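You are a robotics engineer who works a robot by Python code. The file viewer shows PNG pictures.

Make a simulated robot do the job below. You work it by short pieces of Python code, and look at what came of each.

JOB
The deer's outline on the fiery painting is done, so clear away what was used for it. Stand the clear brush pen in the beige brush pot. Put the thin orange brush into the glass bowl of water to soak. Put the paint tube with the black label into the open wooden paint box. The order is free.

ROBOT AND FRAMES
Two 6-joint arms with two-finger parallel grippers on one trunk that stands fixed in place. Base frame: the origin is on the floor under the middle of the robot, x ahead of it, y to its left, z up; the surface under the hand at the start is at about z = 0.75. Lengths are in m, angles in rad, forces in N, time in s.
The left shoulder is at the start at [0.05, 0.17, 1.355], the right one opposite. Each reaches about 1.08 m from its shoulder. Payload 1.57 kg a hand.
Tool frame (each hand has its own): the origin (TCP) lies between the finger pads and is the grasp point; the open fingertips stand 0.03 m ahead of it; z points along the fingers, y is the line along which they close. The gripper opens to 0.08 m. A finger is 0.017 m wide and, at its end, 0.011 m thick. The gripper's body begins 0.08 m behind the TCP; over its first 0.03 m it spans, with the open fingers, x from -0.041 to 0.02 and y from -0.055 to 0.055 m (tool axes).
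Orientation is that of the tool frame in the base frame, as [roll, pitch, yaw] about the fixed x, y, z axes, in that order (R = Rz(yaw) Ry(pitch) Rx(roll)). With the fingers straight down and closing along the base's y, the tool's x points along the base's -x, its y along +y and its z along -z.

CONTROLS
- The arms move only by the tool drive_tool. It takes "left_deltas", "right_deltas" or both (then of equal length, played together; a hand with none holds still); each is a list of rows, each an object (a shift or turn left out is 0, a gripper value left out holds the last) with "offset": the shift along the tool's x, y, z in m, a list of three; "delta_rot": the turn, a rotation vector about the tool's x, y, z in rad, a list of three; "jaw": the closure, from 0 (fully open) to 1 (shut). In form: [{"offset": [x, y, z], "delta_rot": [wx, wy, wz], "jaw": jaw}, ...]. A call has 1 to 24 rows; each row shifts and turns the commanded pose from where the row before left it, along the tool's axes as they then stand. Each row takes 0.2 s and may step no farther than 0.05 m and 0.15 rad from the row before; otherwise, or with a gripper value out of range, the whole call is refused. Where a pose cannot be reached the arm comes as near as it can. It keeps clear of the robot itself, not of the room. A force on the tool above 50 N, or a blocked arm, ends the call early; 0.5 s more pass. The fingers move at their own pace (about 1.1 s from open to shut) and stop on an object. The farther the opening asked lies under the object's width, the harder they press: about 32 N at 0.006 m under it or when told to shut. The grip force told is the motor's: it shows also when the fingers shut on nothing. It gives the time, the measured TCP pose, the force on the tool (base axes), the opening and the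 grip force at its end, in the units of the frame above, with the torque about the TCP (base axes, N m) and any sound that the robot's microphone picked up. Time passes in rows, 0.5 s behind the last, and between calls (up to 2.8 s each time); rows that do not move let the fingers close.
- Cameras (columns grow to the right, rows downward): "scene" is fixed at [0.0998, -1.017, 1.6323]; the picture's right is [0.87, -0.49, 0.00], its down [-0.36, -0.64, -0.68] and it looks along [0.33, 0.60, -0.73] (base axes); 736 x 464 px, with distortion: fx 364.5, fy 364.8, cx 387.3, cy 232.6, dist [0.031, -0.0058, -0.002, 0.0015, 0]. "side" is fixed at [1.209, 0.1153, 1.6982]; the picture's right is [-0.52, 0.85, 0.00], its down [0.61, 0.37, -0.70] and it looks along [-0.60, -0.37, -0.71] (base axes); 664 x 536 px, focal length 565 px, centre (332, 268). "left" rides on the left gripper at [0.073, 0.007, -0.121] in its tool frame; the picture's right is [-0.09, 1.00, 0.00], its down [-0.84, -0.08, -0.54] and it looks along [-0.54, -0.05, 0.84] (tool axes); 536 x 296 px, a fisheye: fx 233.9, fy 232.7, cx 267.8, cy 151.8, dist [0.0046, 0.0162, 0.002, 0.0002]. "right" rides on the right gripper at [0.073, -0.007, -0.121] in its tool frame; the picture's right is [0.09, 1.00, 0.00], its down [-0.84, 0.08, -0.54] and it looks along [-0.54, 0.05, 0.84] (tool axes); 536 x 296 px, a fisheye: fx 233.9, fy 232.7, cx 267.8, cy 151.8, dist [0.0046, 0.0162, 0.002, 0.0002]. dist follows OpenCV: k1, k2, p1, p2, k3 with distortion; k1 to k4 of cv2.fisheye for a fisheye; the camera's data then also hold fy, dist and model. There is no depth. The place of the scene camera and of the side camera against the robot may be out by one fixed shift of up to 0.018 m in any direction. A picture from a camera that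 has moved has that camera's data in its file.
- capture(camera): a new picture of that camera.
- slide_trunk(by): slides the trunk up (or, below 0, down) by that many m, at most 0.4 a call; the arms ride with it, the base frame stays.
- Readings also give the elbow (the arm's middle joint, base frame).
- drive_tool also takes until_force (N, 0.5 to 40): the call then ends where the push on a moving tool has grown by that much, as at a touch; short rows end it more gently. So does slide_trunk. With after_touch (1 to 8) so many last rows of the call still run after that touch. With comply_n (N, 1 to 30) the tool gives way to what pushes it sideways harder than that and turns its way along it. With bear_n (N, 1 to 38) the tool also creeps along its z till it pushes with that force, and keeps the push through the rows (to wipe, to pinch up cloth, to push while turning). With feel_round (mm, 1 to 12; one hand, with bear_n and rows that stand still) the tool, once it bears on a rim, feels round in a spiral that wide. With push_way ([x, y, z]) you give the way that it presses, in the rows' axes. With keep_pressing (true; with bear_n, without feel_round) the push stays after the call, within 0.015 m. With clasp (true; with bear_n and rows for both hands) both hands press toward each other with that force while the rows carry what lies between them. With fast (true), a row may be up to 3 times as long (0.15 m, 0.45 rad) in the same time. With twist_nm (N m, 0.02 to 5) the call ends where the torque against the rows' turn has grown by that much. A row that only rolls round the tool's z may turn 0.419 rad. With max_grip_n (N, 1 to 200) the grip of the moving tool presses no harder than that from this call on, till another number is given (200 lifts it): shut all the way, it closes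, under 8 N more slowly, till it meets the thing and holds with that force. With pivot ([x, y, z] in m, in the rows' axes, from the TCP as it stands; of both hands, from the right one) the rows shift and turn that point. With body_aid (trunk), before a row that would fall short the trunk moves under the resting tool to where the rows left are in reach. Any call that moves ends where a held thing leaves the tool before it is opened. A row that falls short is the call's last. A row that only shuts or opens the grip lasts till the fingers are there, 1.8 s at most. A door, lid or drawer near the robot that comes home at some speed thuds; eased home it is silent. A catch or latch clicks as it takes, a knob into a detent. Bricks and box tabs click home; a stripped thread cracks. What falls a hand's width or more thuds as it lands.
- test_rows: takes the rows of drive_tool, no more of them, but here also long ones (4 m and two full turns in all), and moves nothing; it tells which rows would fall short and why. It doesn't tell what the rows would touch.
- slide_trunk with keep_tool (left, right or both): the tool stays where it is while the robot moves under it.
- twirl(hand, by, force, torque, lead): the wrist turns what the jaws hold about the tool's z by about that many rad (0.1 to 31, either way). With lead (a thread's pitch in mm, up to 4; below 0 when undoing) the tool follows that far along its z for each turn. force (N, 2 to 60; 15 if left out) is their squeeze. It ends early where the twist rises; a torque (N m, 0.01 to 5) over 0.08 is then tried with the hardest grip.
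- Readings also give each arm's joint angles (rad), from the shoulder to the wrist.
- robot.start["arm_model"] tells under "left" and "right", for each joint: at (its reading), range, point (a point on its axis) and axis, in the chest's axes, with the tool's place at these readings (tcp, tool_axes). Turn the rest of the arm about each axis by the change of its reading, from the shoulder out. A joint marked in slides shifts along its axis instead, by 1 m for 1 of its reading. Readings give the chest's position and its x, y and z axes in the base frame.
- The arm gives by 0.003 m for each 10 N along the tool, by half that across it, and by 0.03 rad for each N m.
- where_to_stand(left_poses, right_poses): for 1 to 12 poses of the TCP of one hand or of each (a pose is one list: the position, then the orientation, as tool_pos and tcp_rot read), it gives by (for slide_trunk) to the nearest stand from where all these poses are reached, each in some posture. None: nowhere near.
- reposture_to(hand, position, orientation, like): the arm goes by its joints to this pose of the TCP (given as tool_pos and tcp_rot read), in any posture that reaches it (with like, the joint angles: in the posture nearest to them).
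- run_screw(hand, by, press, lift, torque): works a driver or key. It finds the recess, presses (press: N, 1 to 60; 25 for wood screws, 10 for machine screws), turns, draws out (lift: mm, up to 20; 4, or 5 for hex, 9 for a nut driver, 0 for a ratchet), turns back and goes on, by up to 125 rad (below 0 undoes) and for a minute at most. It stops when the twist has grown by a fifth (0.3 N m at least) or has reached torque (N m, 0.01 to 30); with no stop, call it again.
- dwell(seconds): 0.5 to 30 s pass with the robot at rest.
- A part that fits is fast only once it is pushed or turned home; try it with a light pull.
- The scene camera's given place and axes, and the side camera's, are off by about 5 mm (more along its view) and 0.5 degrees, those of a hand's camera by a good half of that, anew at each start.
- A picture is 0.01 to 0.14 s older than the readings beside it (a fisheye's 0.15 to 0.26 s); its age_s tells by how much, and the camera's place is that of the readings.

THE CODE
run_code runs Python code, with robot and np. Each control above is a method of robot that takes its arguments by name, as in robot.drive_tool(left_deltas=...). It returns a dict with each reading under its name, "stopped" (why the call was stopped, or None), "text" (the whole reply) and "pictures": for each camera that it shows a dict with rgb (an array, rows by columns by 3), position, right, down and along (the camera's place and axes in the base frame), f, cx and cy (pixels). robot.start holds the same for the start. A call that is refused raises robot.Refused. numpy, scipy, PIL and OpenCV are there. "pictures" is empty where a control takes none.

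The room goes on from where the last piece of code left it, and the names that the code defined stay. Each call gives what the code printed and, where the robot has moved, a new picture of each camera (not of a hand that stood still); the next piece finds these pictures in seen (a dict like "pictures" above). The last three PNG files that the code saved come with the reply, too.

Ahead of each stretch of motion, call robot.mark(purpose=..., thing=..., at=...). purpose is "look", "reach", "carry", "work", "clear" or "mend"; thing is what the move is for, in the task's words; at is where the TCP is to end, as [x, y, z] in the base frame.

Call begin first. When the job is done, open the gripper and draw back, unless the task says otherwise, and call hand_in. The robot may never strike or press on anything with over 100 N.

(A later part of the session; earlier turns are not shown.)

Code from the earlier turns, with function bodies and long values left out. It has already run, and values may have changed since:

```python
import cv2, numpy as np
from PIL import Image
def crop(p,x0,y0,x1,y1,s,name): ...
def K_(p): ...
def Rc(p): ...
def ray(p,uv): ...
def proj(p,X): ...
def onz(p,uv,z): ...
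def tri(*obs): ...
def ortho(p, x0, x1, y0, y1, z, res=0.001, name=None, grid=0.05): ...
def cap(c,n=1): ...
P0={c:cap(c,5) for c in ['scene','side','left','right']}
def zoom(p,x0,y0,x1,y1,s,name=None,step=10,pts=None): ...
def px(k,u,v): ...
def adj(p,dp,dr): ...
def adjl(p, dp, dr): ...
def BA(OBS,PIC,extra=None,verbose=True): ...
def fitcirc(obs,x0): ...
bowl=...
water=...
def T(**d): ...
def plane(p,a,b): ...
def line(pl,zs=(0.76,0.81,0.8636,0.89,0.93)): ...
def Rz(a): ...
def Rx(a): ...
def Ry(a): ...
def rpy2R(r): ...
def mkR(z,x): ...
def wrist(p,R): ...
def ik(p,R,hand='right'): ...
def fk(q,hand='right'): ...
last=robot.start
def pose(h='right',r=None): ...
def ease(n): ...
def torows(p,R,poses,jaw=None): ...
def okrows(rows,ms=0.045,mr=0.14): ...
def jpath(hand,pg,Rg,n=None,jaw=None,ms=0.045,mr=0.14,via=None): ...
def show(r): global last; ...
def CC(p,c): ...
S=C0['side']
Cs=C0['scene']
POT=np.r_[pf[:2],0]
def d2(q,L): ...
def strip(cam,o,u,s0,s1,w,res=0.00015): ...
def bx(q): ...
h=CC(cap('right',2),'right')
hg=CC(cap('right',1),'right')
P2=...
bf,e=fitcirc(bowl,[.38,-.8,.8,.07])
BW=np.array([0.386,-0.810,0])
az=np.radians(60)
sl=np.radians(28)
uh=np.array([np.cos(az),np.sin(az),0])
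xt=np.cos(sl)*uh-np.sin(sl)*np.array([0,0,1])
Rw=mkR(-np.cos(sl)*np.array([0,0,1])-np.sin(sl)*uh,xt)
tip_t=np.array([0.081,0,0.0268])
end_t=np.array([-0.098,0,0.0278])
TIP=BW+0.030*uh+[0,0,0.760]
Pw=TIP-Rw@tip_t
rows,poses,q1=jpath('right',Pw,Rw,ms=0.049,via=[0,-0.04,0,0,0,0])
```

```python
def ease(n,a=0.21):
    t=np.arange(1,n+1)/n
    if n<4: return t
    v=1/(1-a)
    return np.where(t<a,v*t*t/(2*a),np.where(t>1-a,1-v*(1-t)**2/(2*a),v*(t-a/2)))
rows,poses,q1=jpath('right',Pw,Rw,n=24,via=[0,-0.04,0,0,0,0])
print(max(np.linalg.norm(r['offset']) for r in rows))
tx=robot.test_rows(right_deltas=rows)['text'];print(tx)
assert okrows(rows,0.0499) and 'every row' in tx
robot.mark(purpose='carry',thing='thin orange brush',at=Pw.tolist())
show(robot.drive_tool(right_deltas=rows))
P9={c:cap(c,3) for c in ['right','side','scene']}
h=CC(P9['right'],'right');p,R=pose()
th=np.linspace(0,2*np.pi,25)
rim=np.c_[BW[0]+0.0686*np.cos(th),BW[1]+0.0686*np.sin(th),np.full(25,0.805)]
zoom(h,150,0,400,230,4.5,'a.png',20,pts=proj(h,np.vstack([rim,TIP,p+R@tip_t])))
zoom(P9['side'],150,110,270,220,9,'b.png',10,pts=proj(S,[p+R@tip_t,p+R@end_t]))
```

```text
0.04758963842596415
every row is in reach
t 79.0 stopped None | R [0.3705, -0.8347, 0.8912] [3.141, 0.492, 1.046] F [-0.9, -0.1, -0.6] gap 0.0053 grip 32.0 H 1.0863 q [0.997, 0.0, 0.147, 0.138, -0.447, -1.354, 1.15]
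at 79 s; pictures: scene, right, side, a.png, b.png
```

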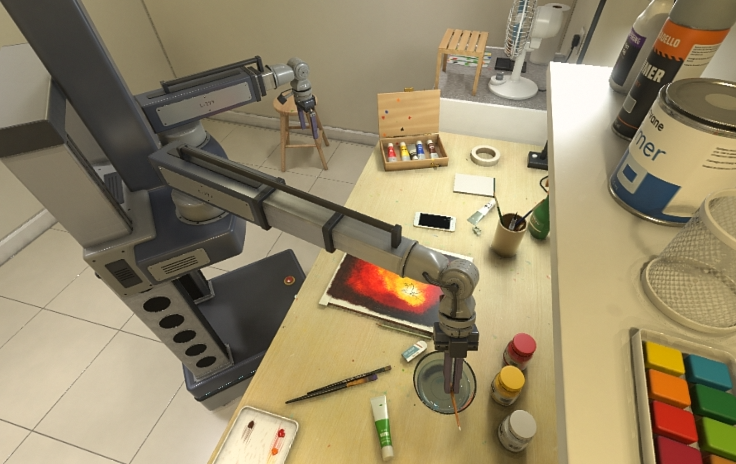

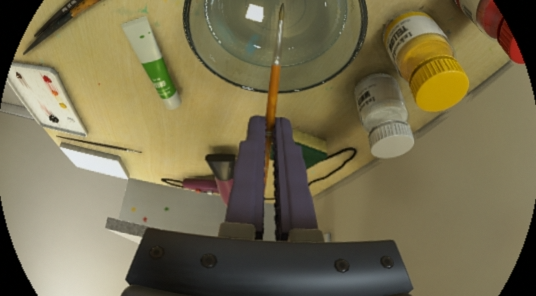

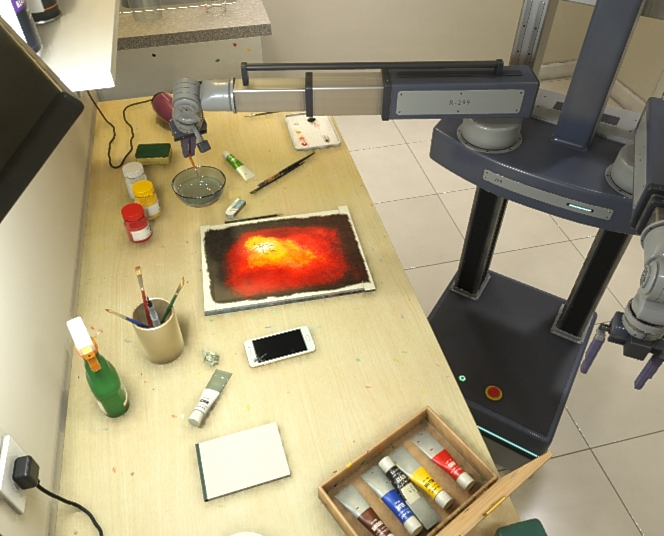

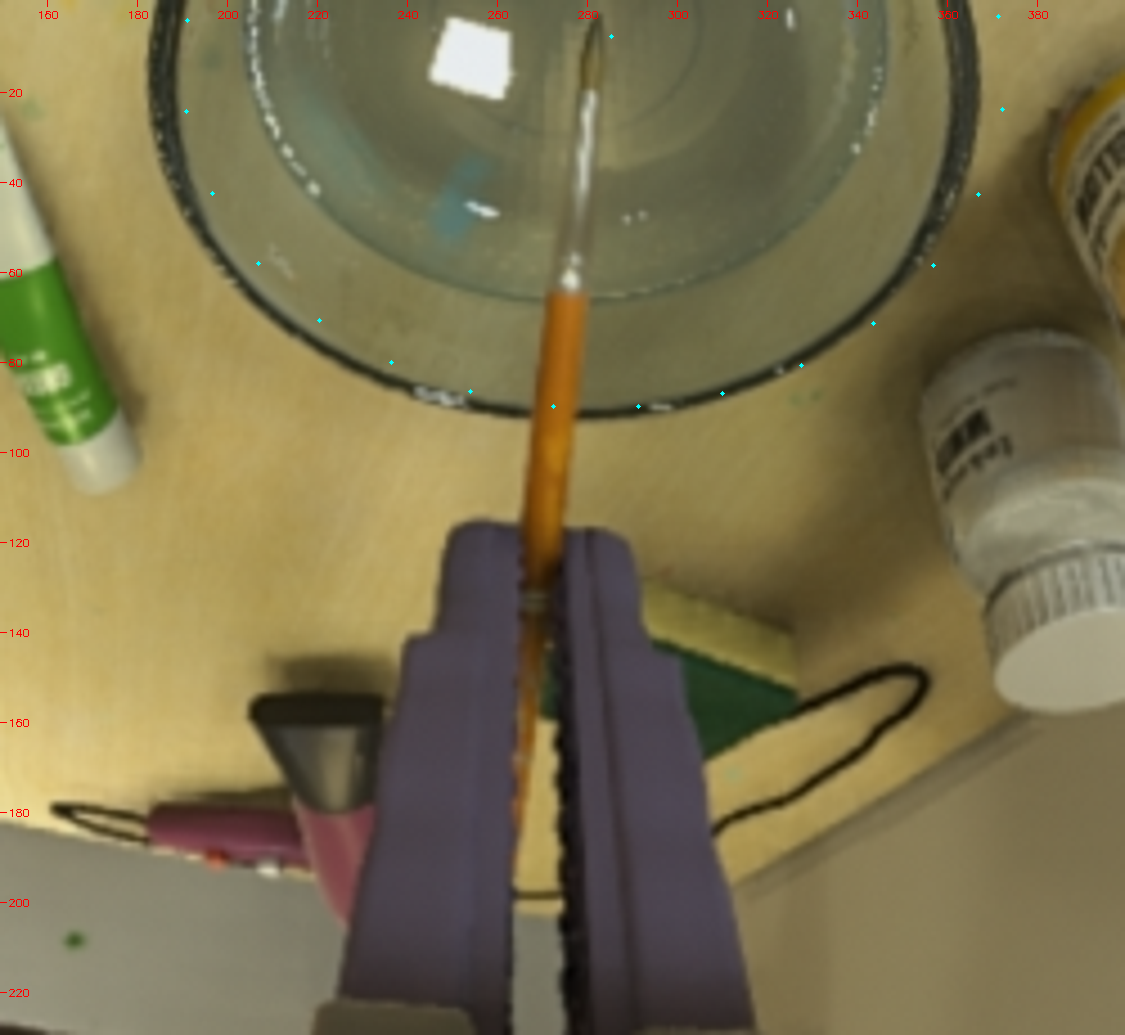

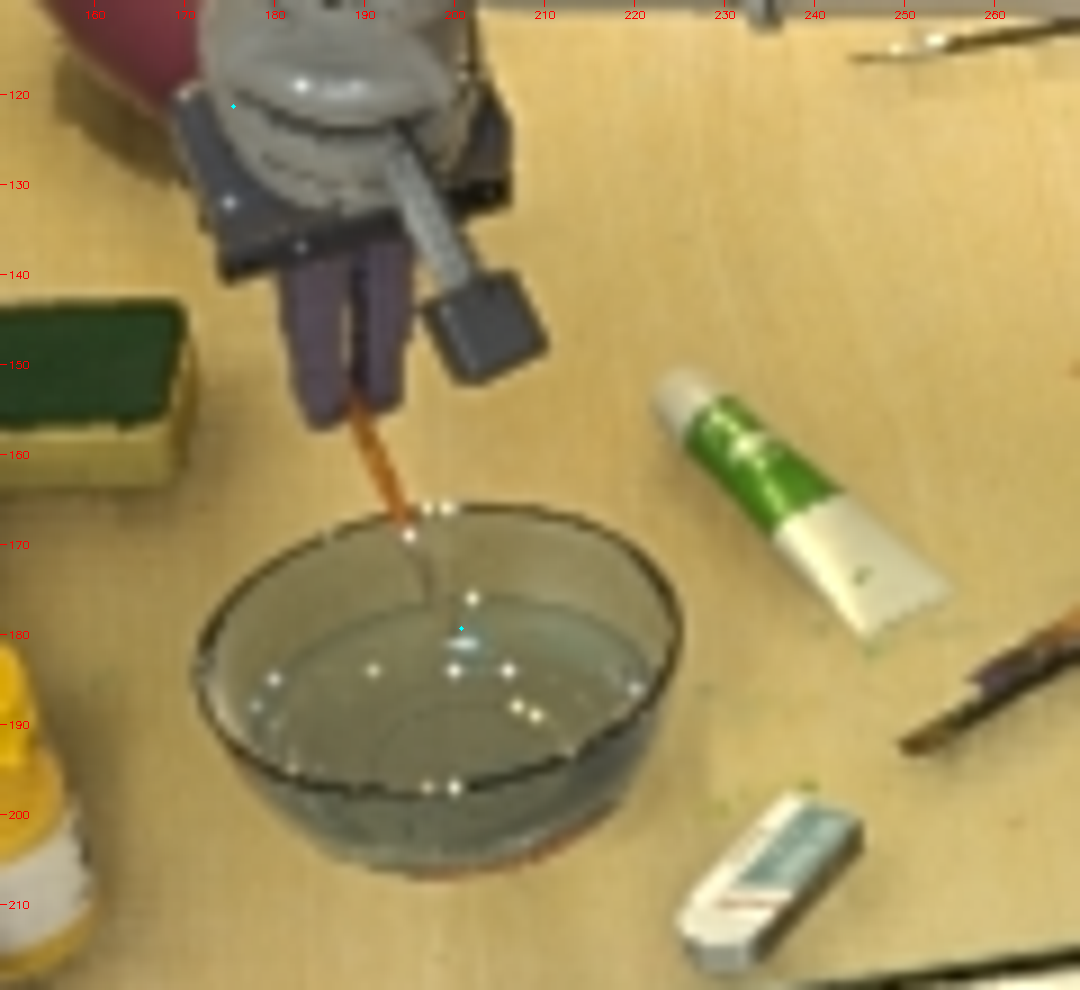

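```python
show(robot.slide_trunk(by=float(0.8205-last['right_tool_pos'][2]),until_force=1.5))
P10={c:cap(c,3) for c in ['right','side','scene']}
zoom(P10['right'],130,0,420,230,4,'a.png',20)
zoom(P10['side'],150,120,260,220,9,'b.png',10)
zoom(P10['scene'],400,330,500,450,8,'c.png',10)
```

```text
t 84.2 stopped the force on the tool changed by as much as was asked; the commanded pose is now the measured one | R [0.3692, -0.8345, 0.8219] [-3.139, 0.493, 1.045] F [0.5, 1.4, 0.8] gap 0.0053 grip 32.2 H 1.0143 q [0.995, 0.0, 0.147, 0.138, -0.449, -1.354, 1.15]
at 84 s; pictures: scene, right, left, side, a.png, b.png, c.png
```

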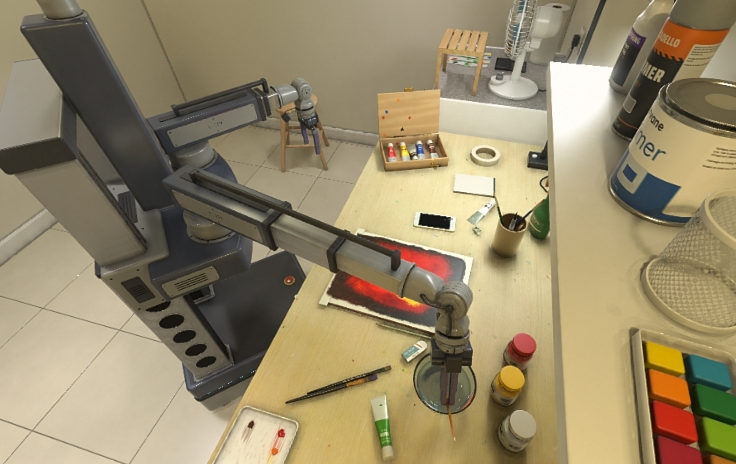

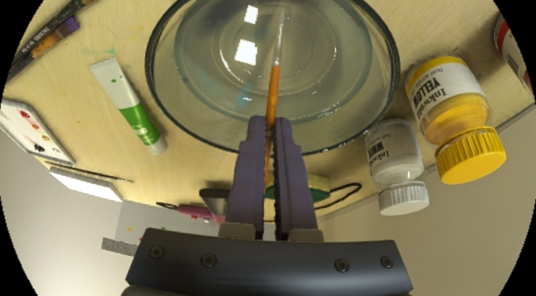

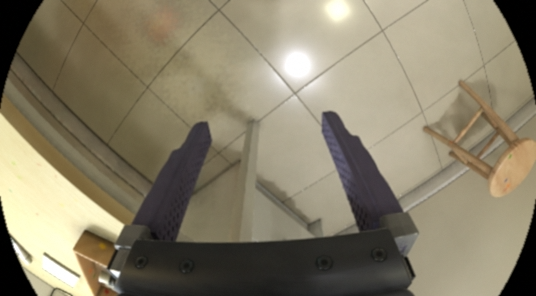

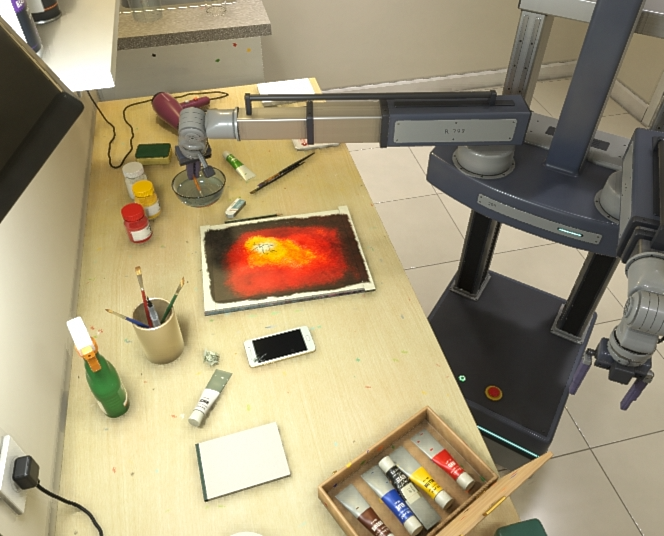

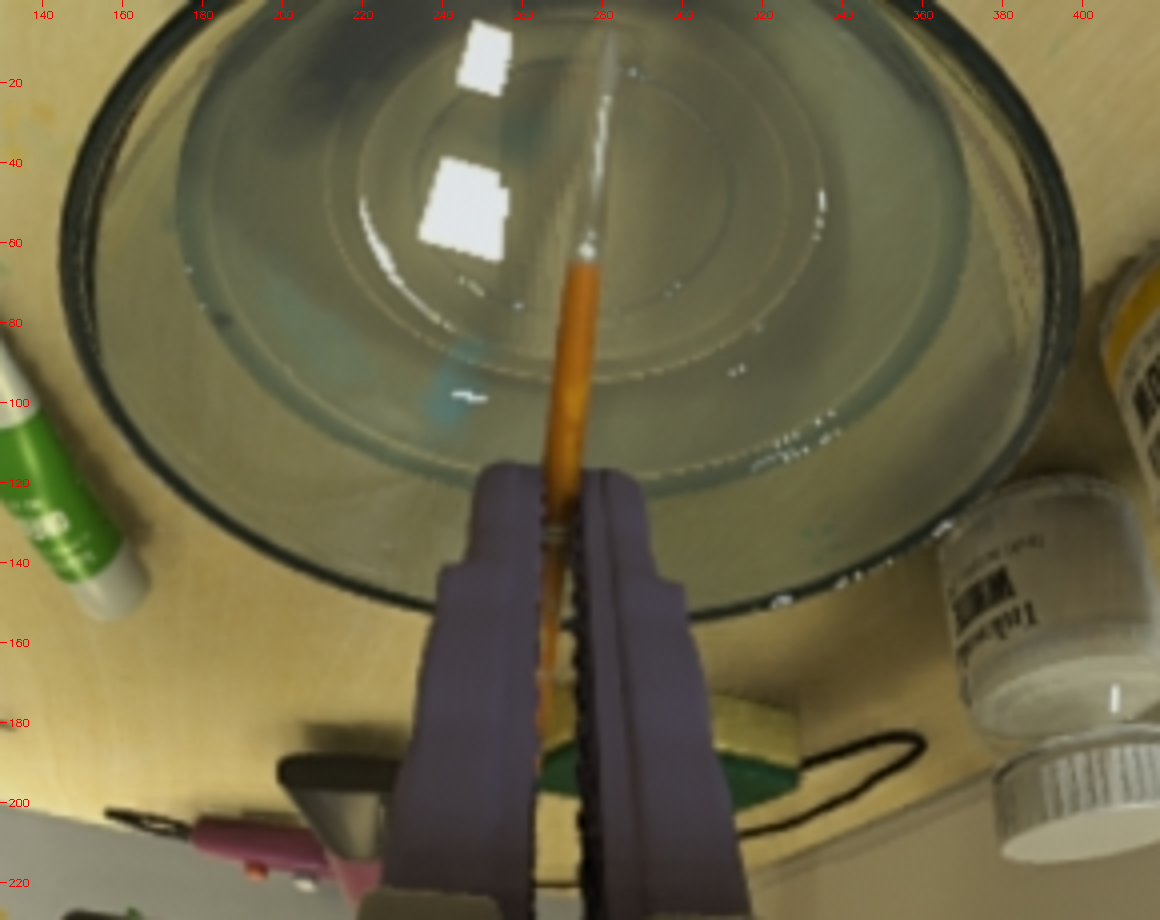

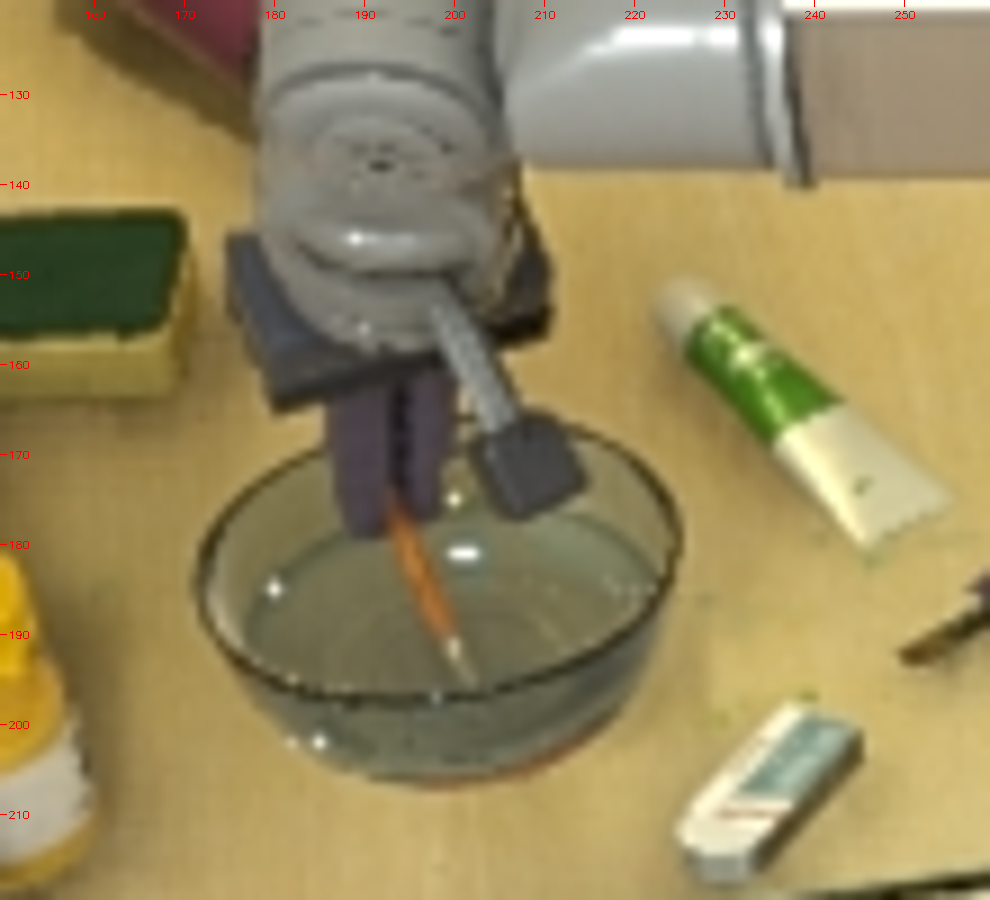

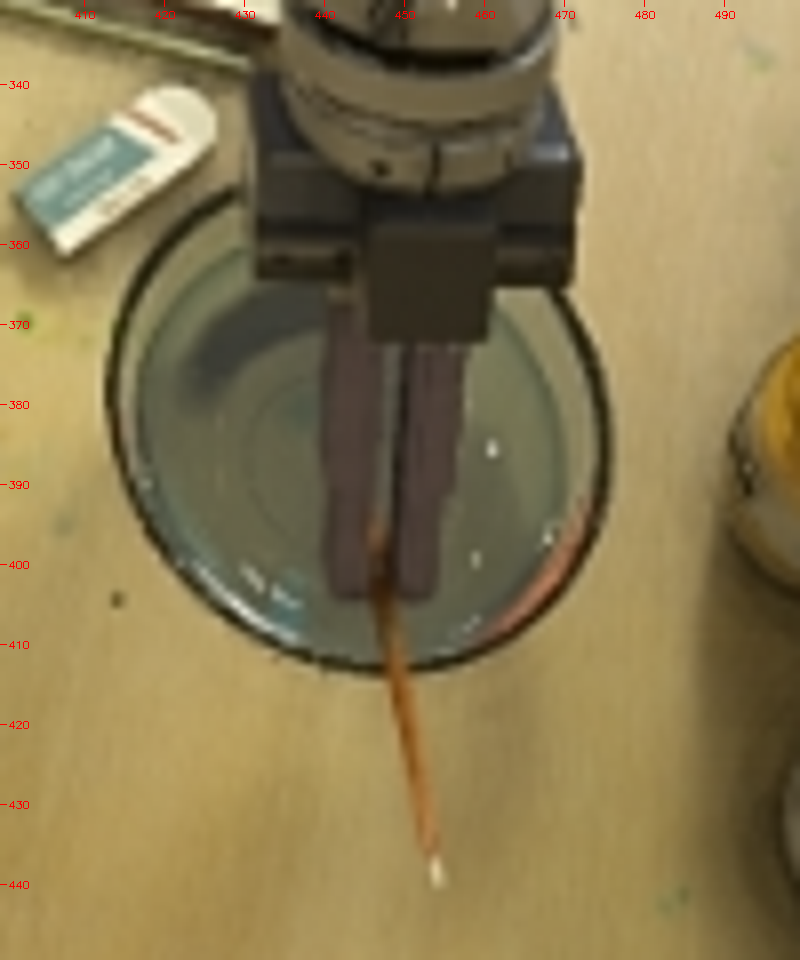

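```python
robot.mark(purpose='clear',thing='thin orange brush',at=[0.369,-0.834,0.94])
show(robot.drive_tool(right_deltas=[{'jaw':0.75},{}]))
show(robot.slide_trunk(by=0.12))
P11={c:cap(c,3) for c in ['right','side','scene']}
zoom(P11['right'],170,0,380,150,5,'a.png',20)
zoom(P11['side'],150,120,260,220,9,'b.png',10)
zoom(P11['scene'],400,330,500,450,8,'c.png',10)
```

```text
t 85.1 stopped None | R [0.3693, -0.8342, 0.8203] [-3.139, 0.492, 1.046] F [0.6, 1.3, 0.2] gap 0.0204 grip 0.0 H 1.0143 q [0.997, 0.0, 0.147, 0.138, -0.449, -1.356, 1.15]
t 87.4 stopped None | R [0.3694, -0.8336, 0.9406] [-3.139, 0.492, 1.046] F [0.5, -0.9, -0.4] gap 0.0204 grip 0.1 H 1.1344 q [0.995, 0.0, 0.147, 0.138, -0.447, -1.356, 1.15]
at 88 s; pictures: scene, right, left, side, a.png, b.png, c.png
```

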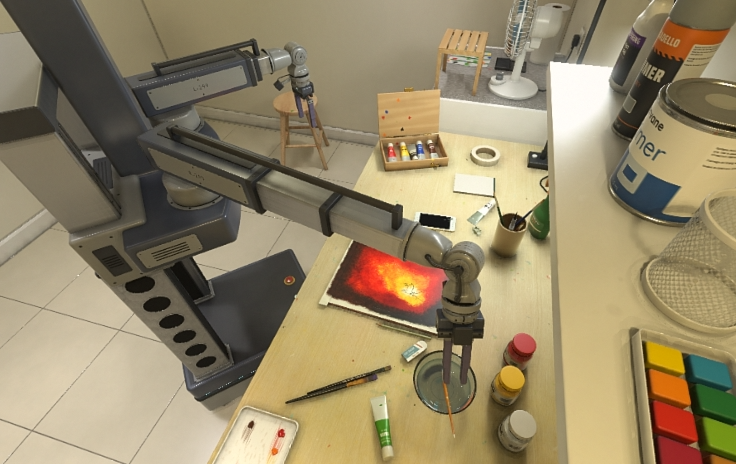

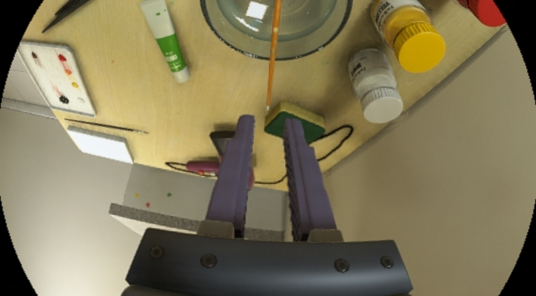

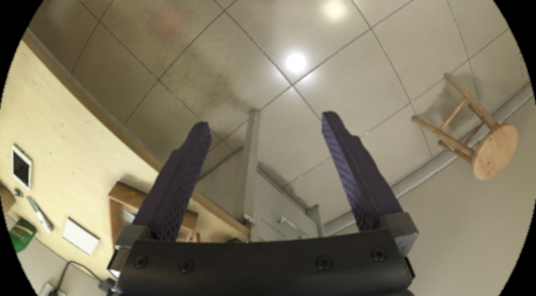

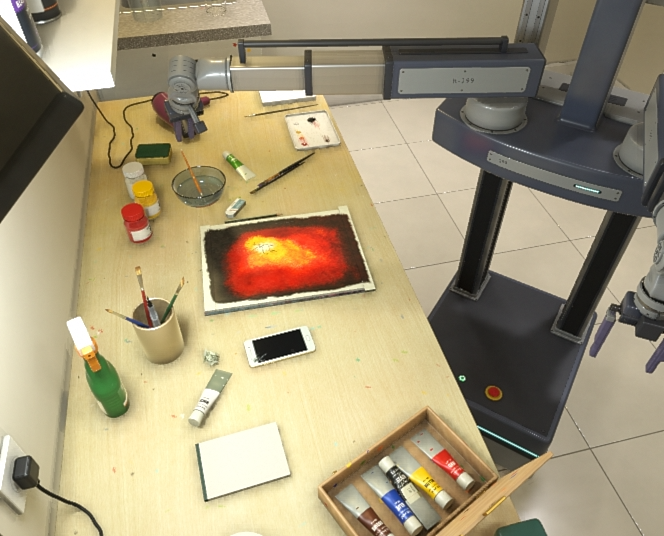

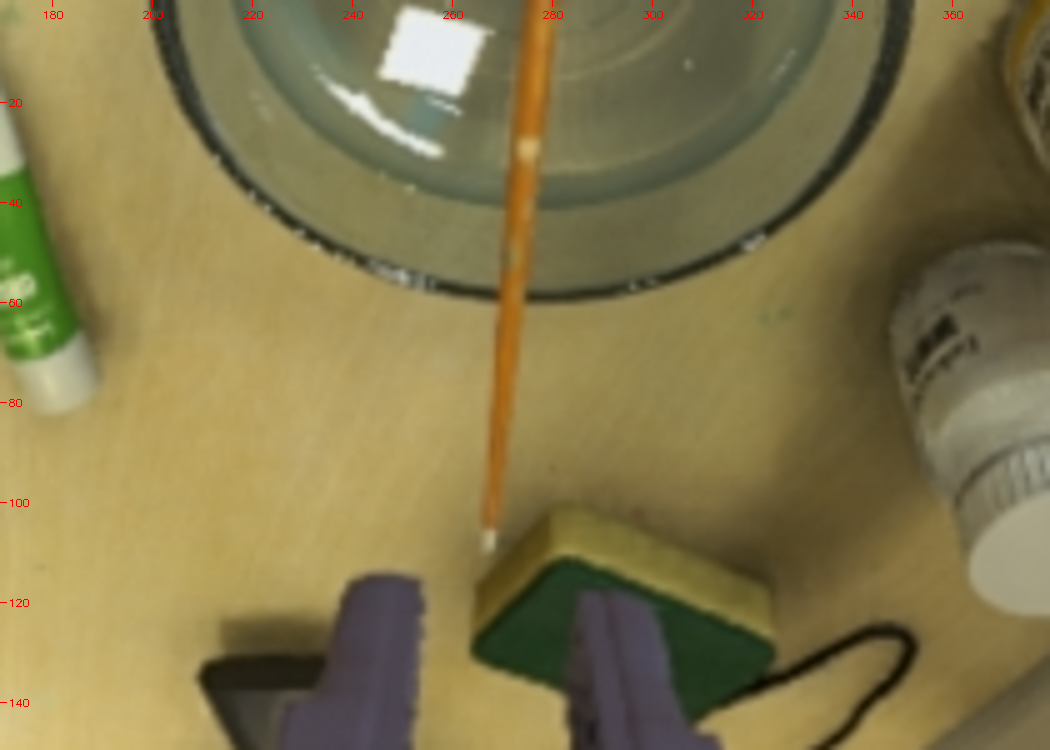

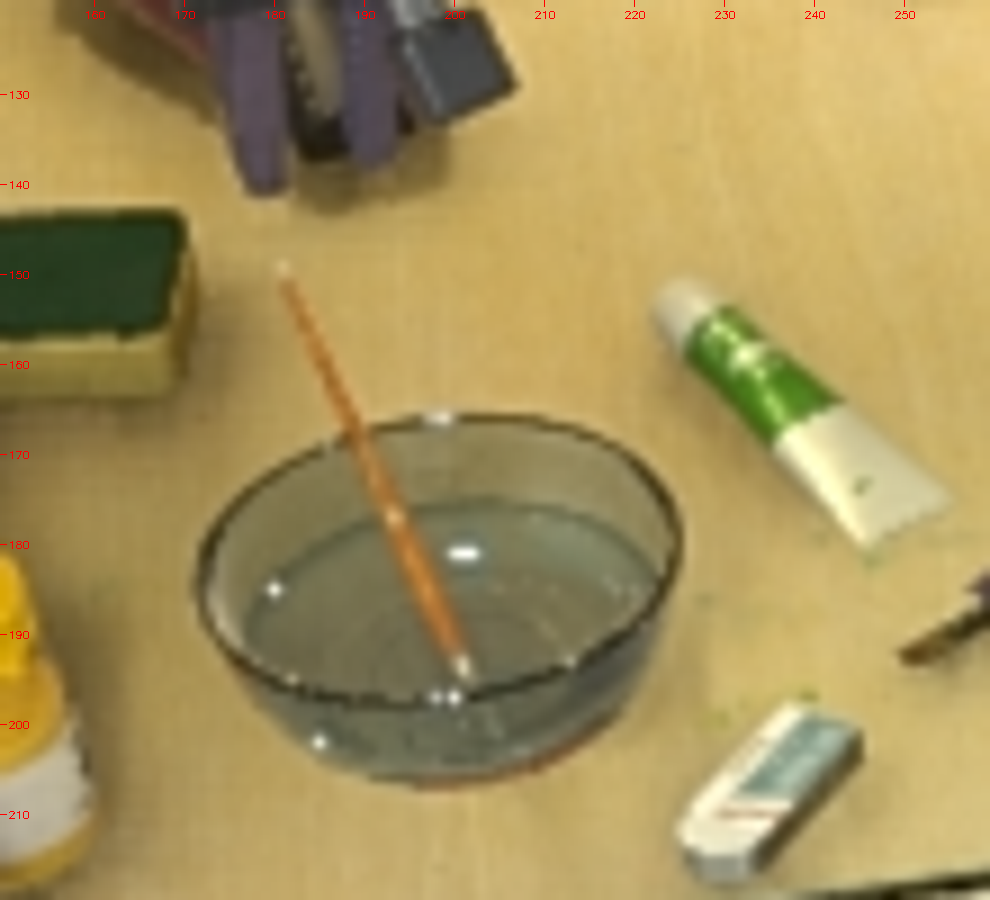

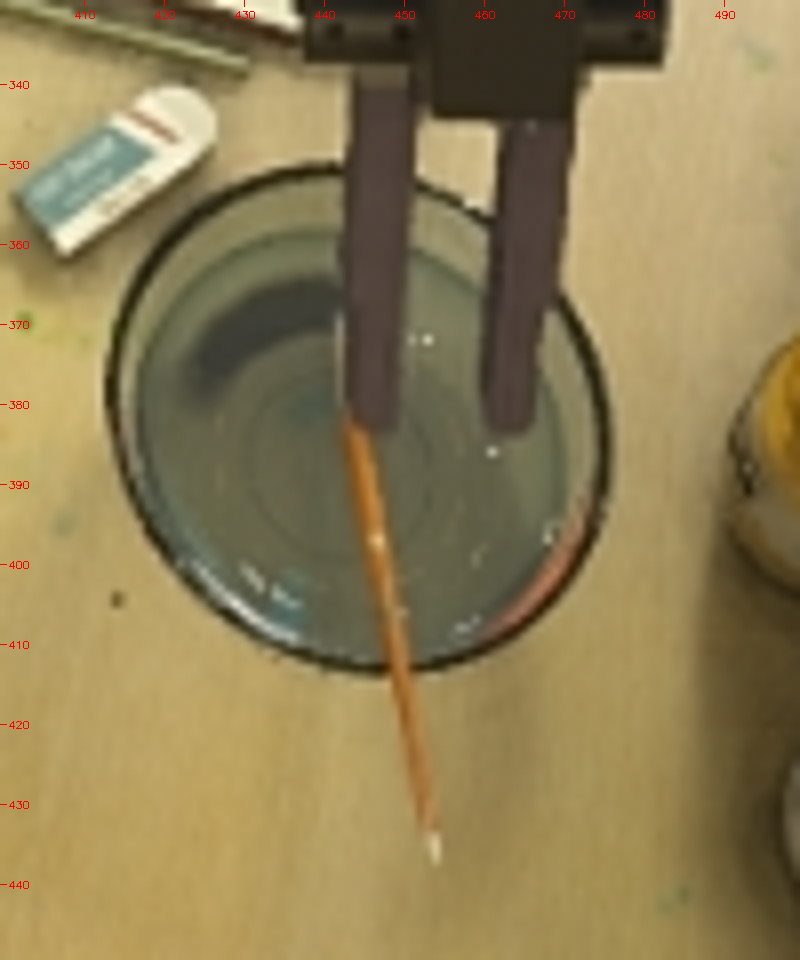

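```python
p,R=pose();q=ik(p,R);q[1]-=0.19
pe_,Re_=fk(q)
rows,poses,_=jpath('right',pe_,Re_,jaw=0.0)
robot.mark(purpose='clear',thing='thin orange brush',at=pe_.tolist())
show(robot.drive_tool(right_deltas=rows))
PE={c:cap(c,4) for c in ['side','scene']}
def diff(c):
    a=cv2.GaussianBlur(P0[c]['rgb'].astype(np.float32),(0,0),0.7);b=cv2.GaussianBlur(PE[c]['rgb'].astype(np.float32),(0,0),0.7)
    b*=np.median(a)/np.median(b)
    return np.clip(np.abs(a-b)*3,0,255).astype(np.uint8)
Image.fromarray(np.hstack([diff('side'),np.pad(diff('scene'),((0,72),(0,0),(0,0)))])).save('a.png')
zoom(PE['side'],60,120,400,380,3.8,'b.png',0)
zoom(PE['scene'],330,190,560,450,4.5,'c.png',0)
print('brush end',tri((S,(181,149.3)),(Cs,(453.6,436.8))),'ferrule',tri((S,(200.6,192.5)),(Cs,(443.3,381))))
```

```text
t 89.5 stopped None | R [0.2666, -0.6749, 0.941] [-3.14, 0.496, 1.048] F [0.1, -0.8, 0.1] gap 0.0799 grip 0.0 H 1.1345 q [0.993, 0.0, 0.051, 0.042, -0.45, -1.354, 1.152]
brush end (array([ 0.3284, -0.9149,  0.8336]), [0.0002, 0.0002]) ferrule (array([ 0.3923, -0.8029,  0.7746]), [0.0001, 0.0001])
at 90 s; pictures: scene, right, side, a.png, b.png, c.png
```

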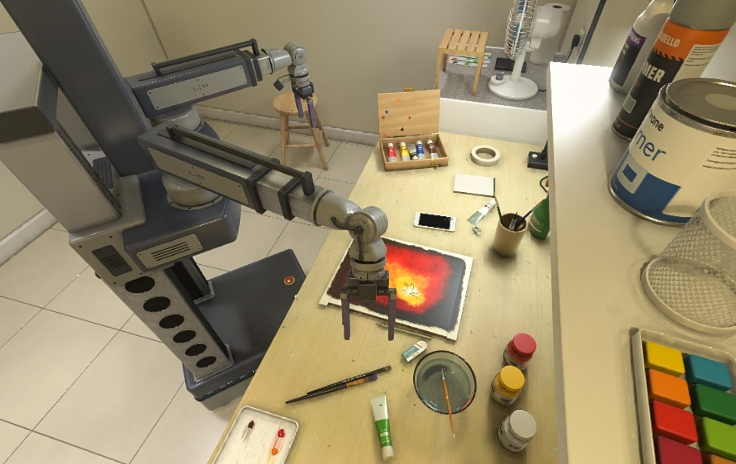

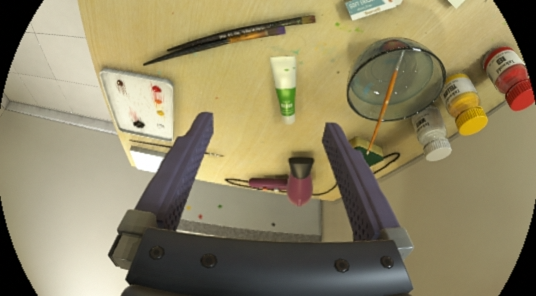

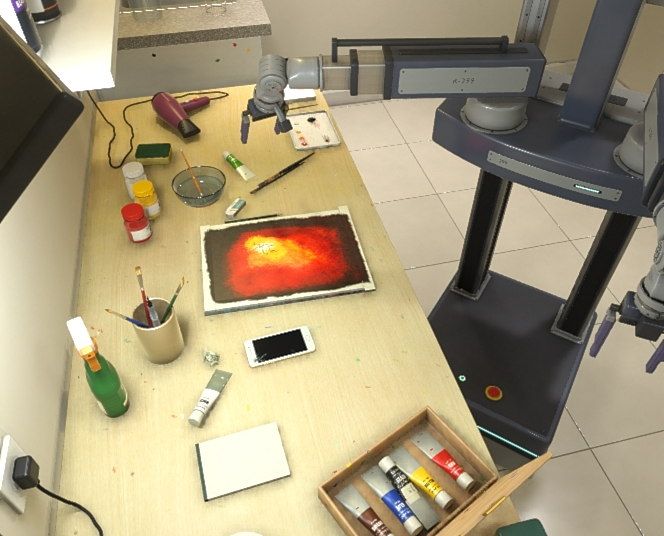

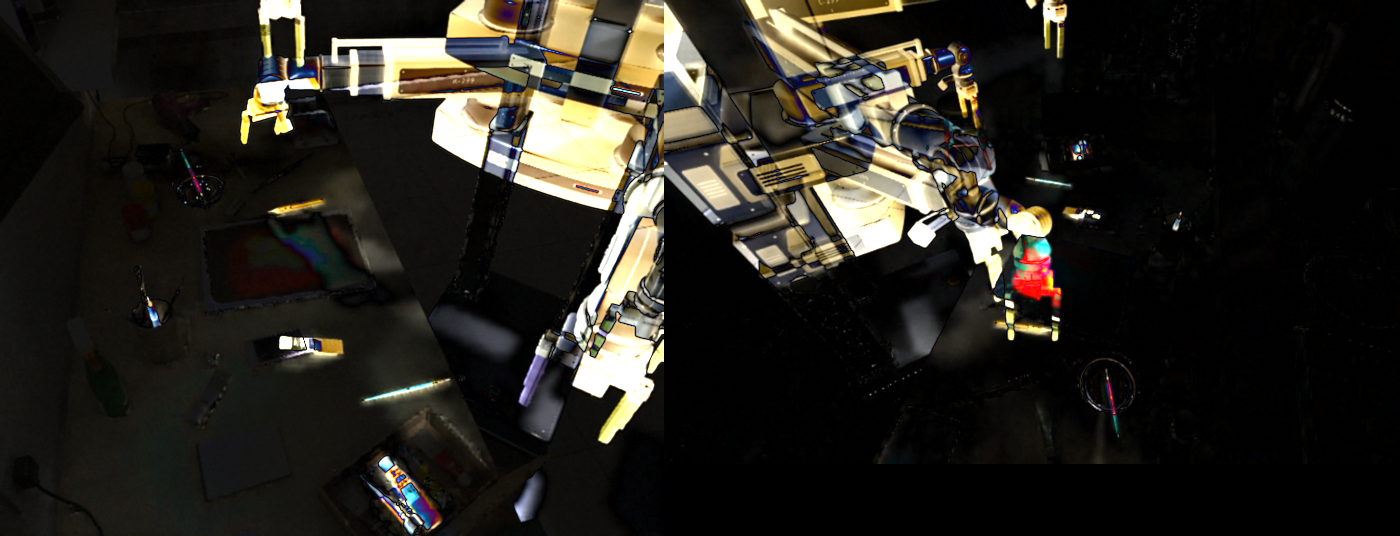

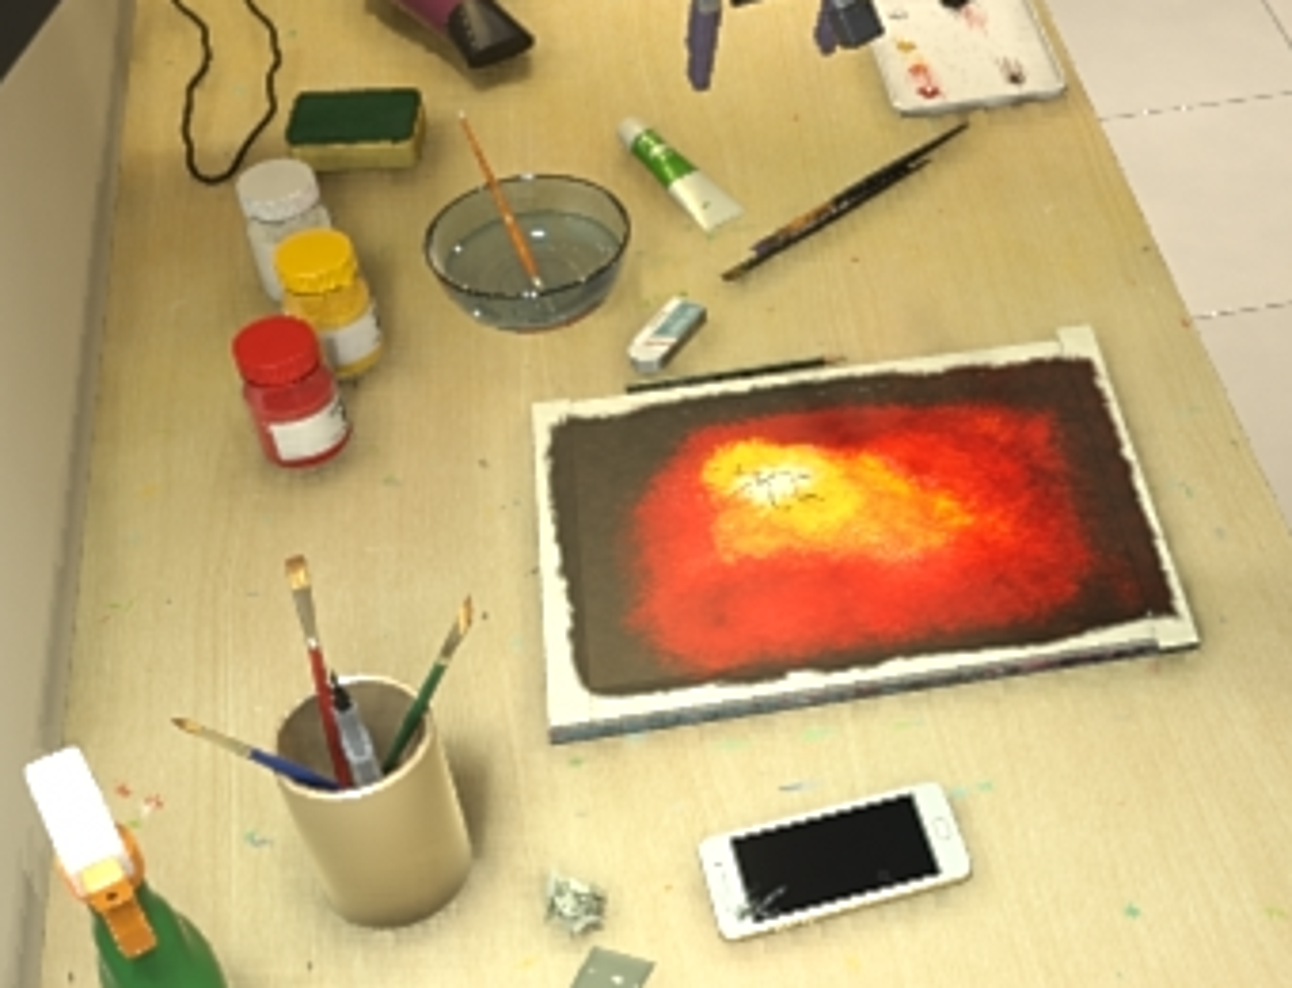

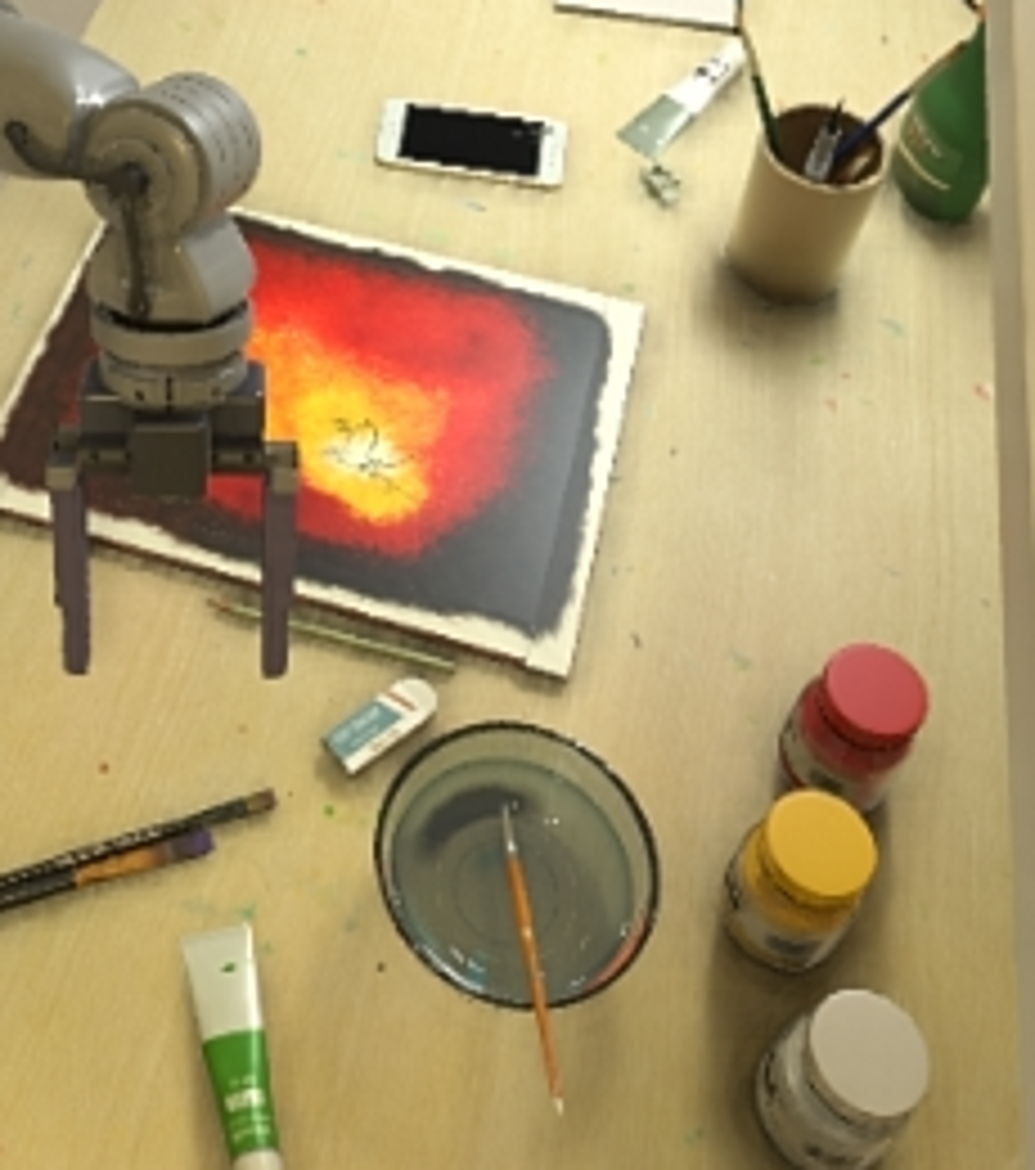

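Request:
hand_in()

```text
Handed in.
```

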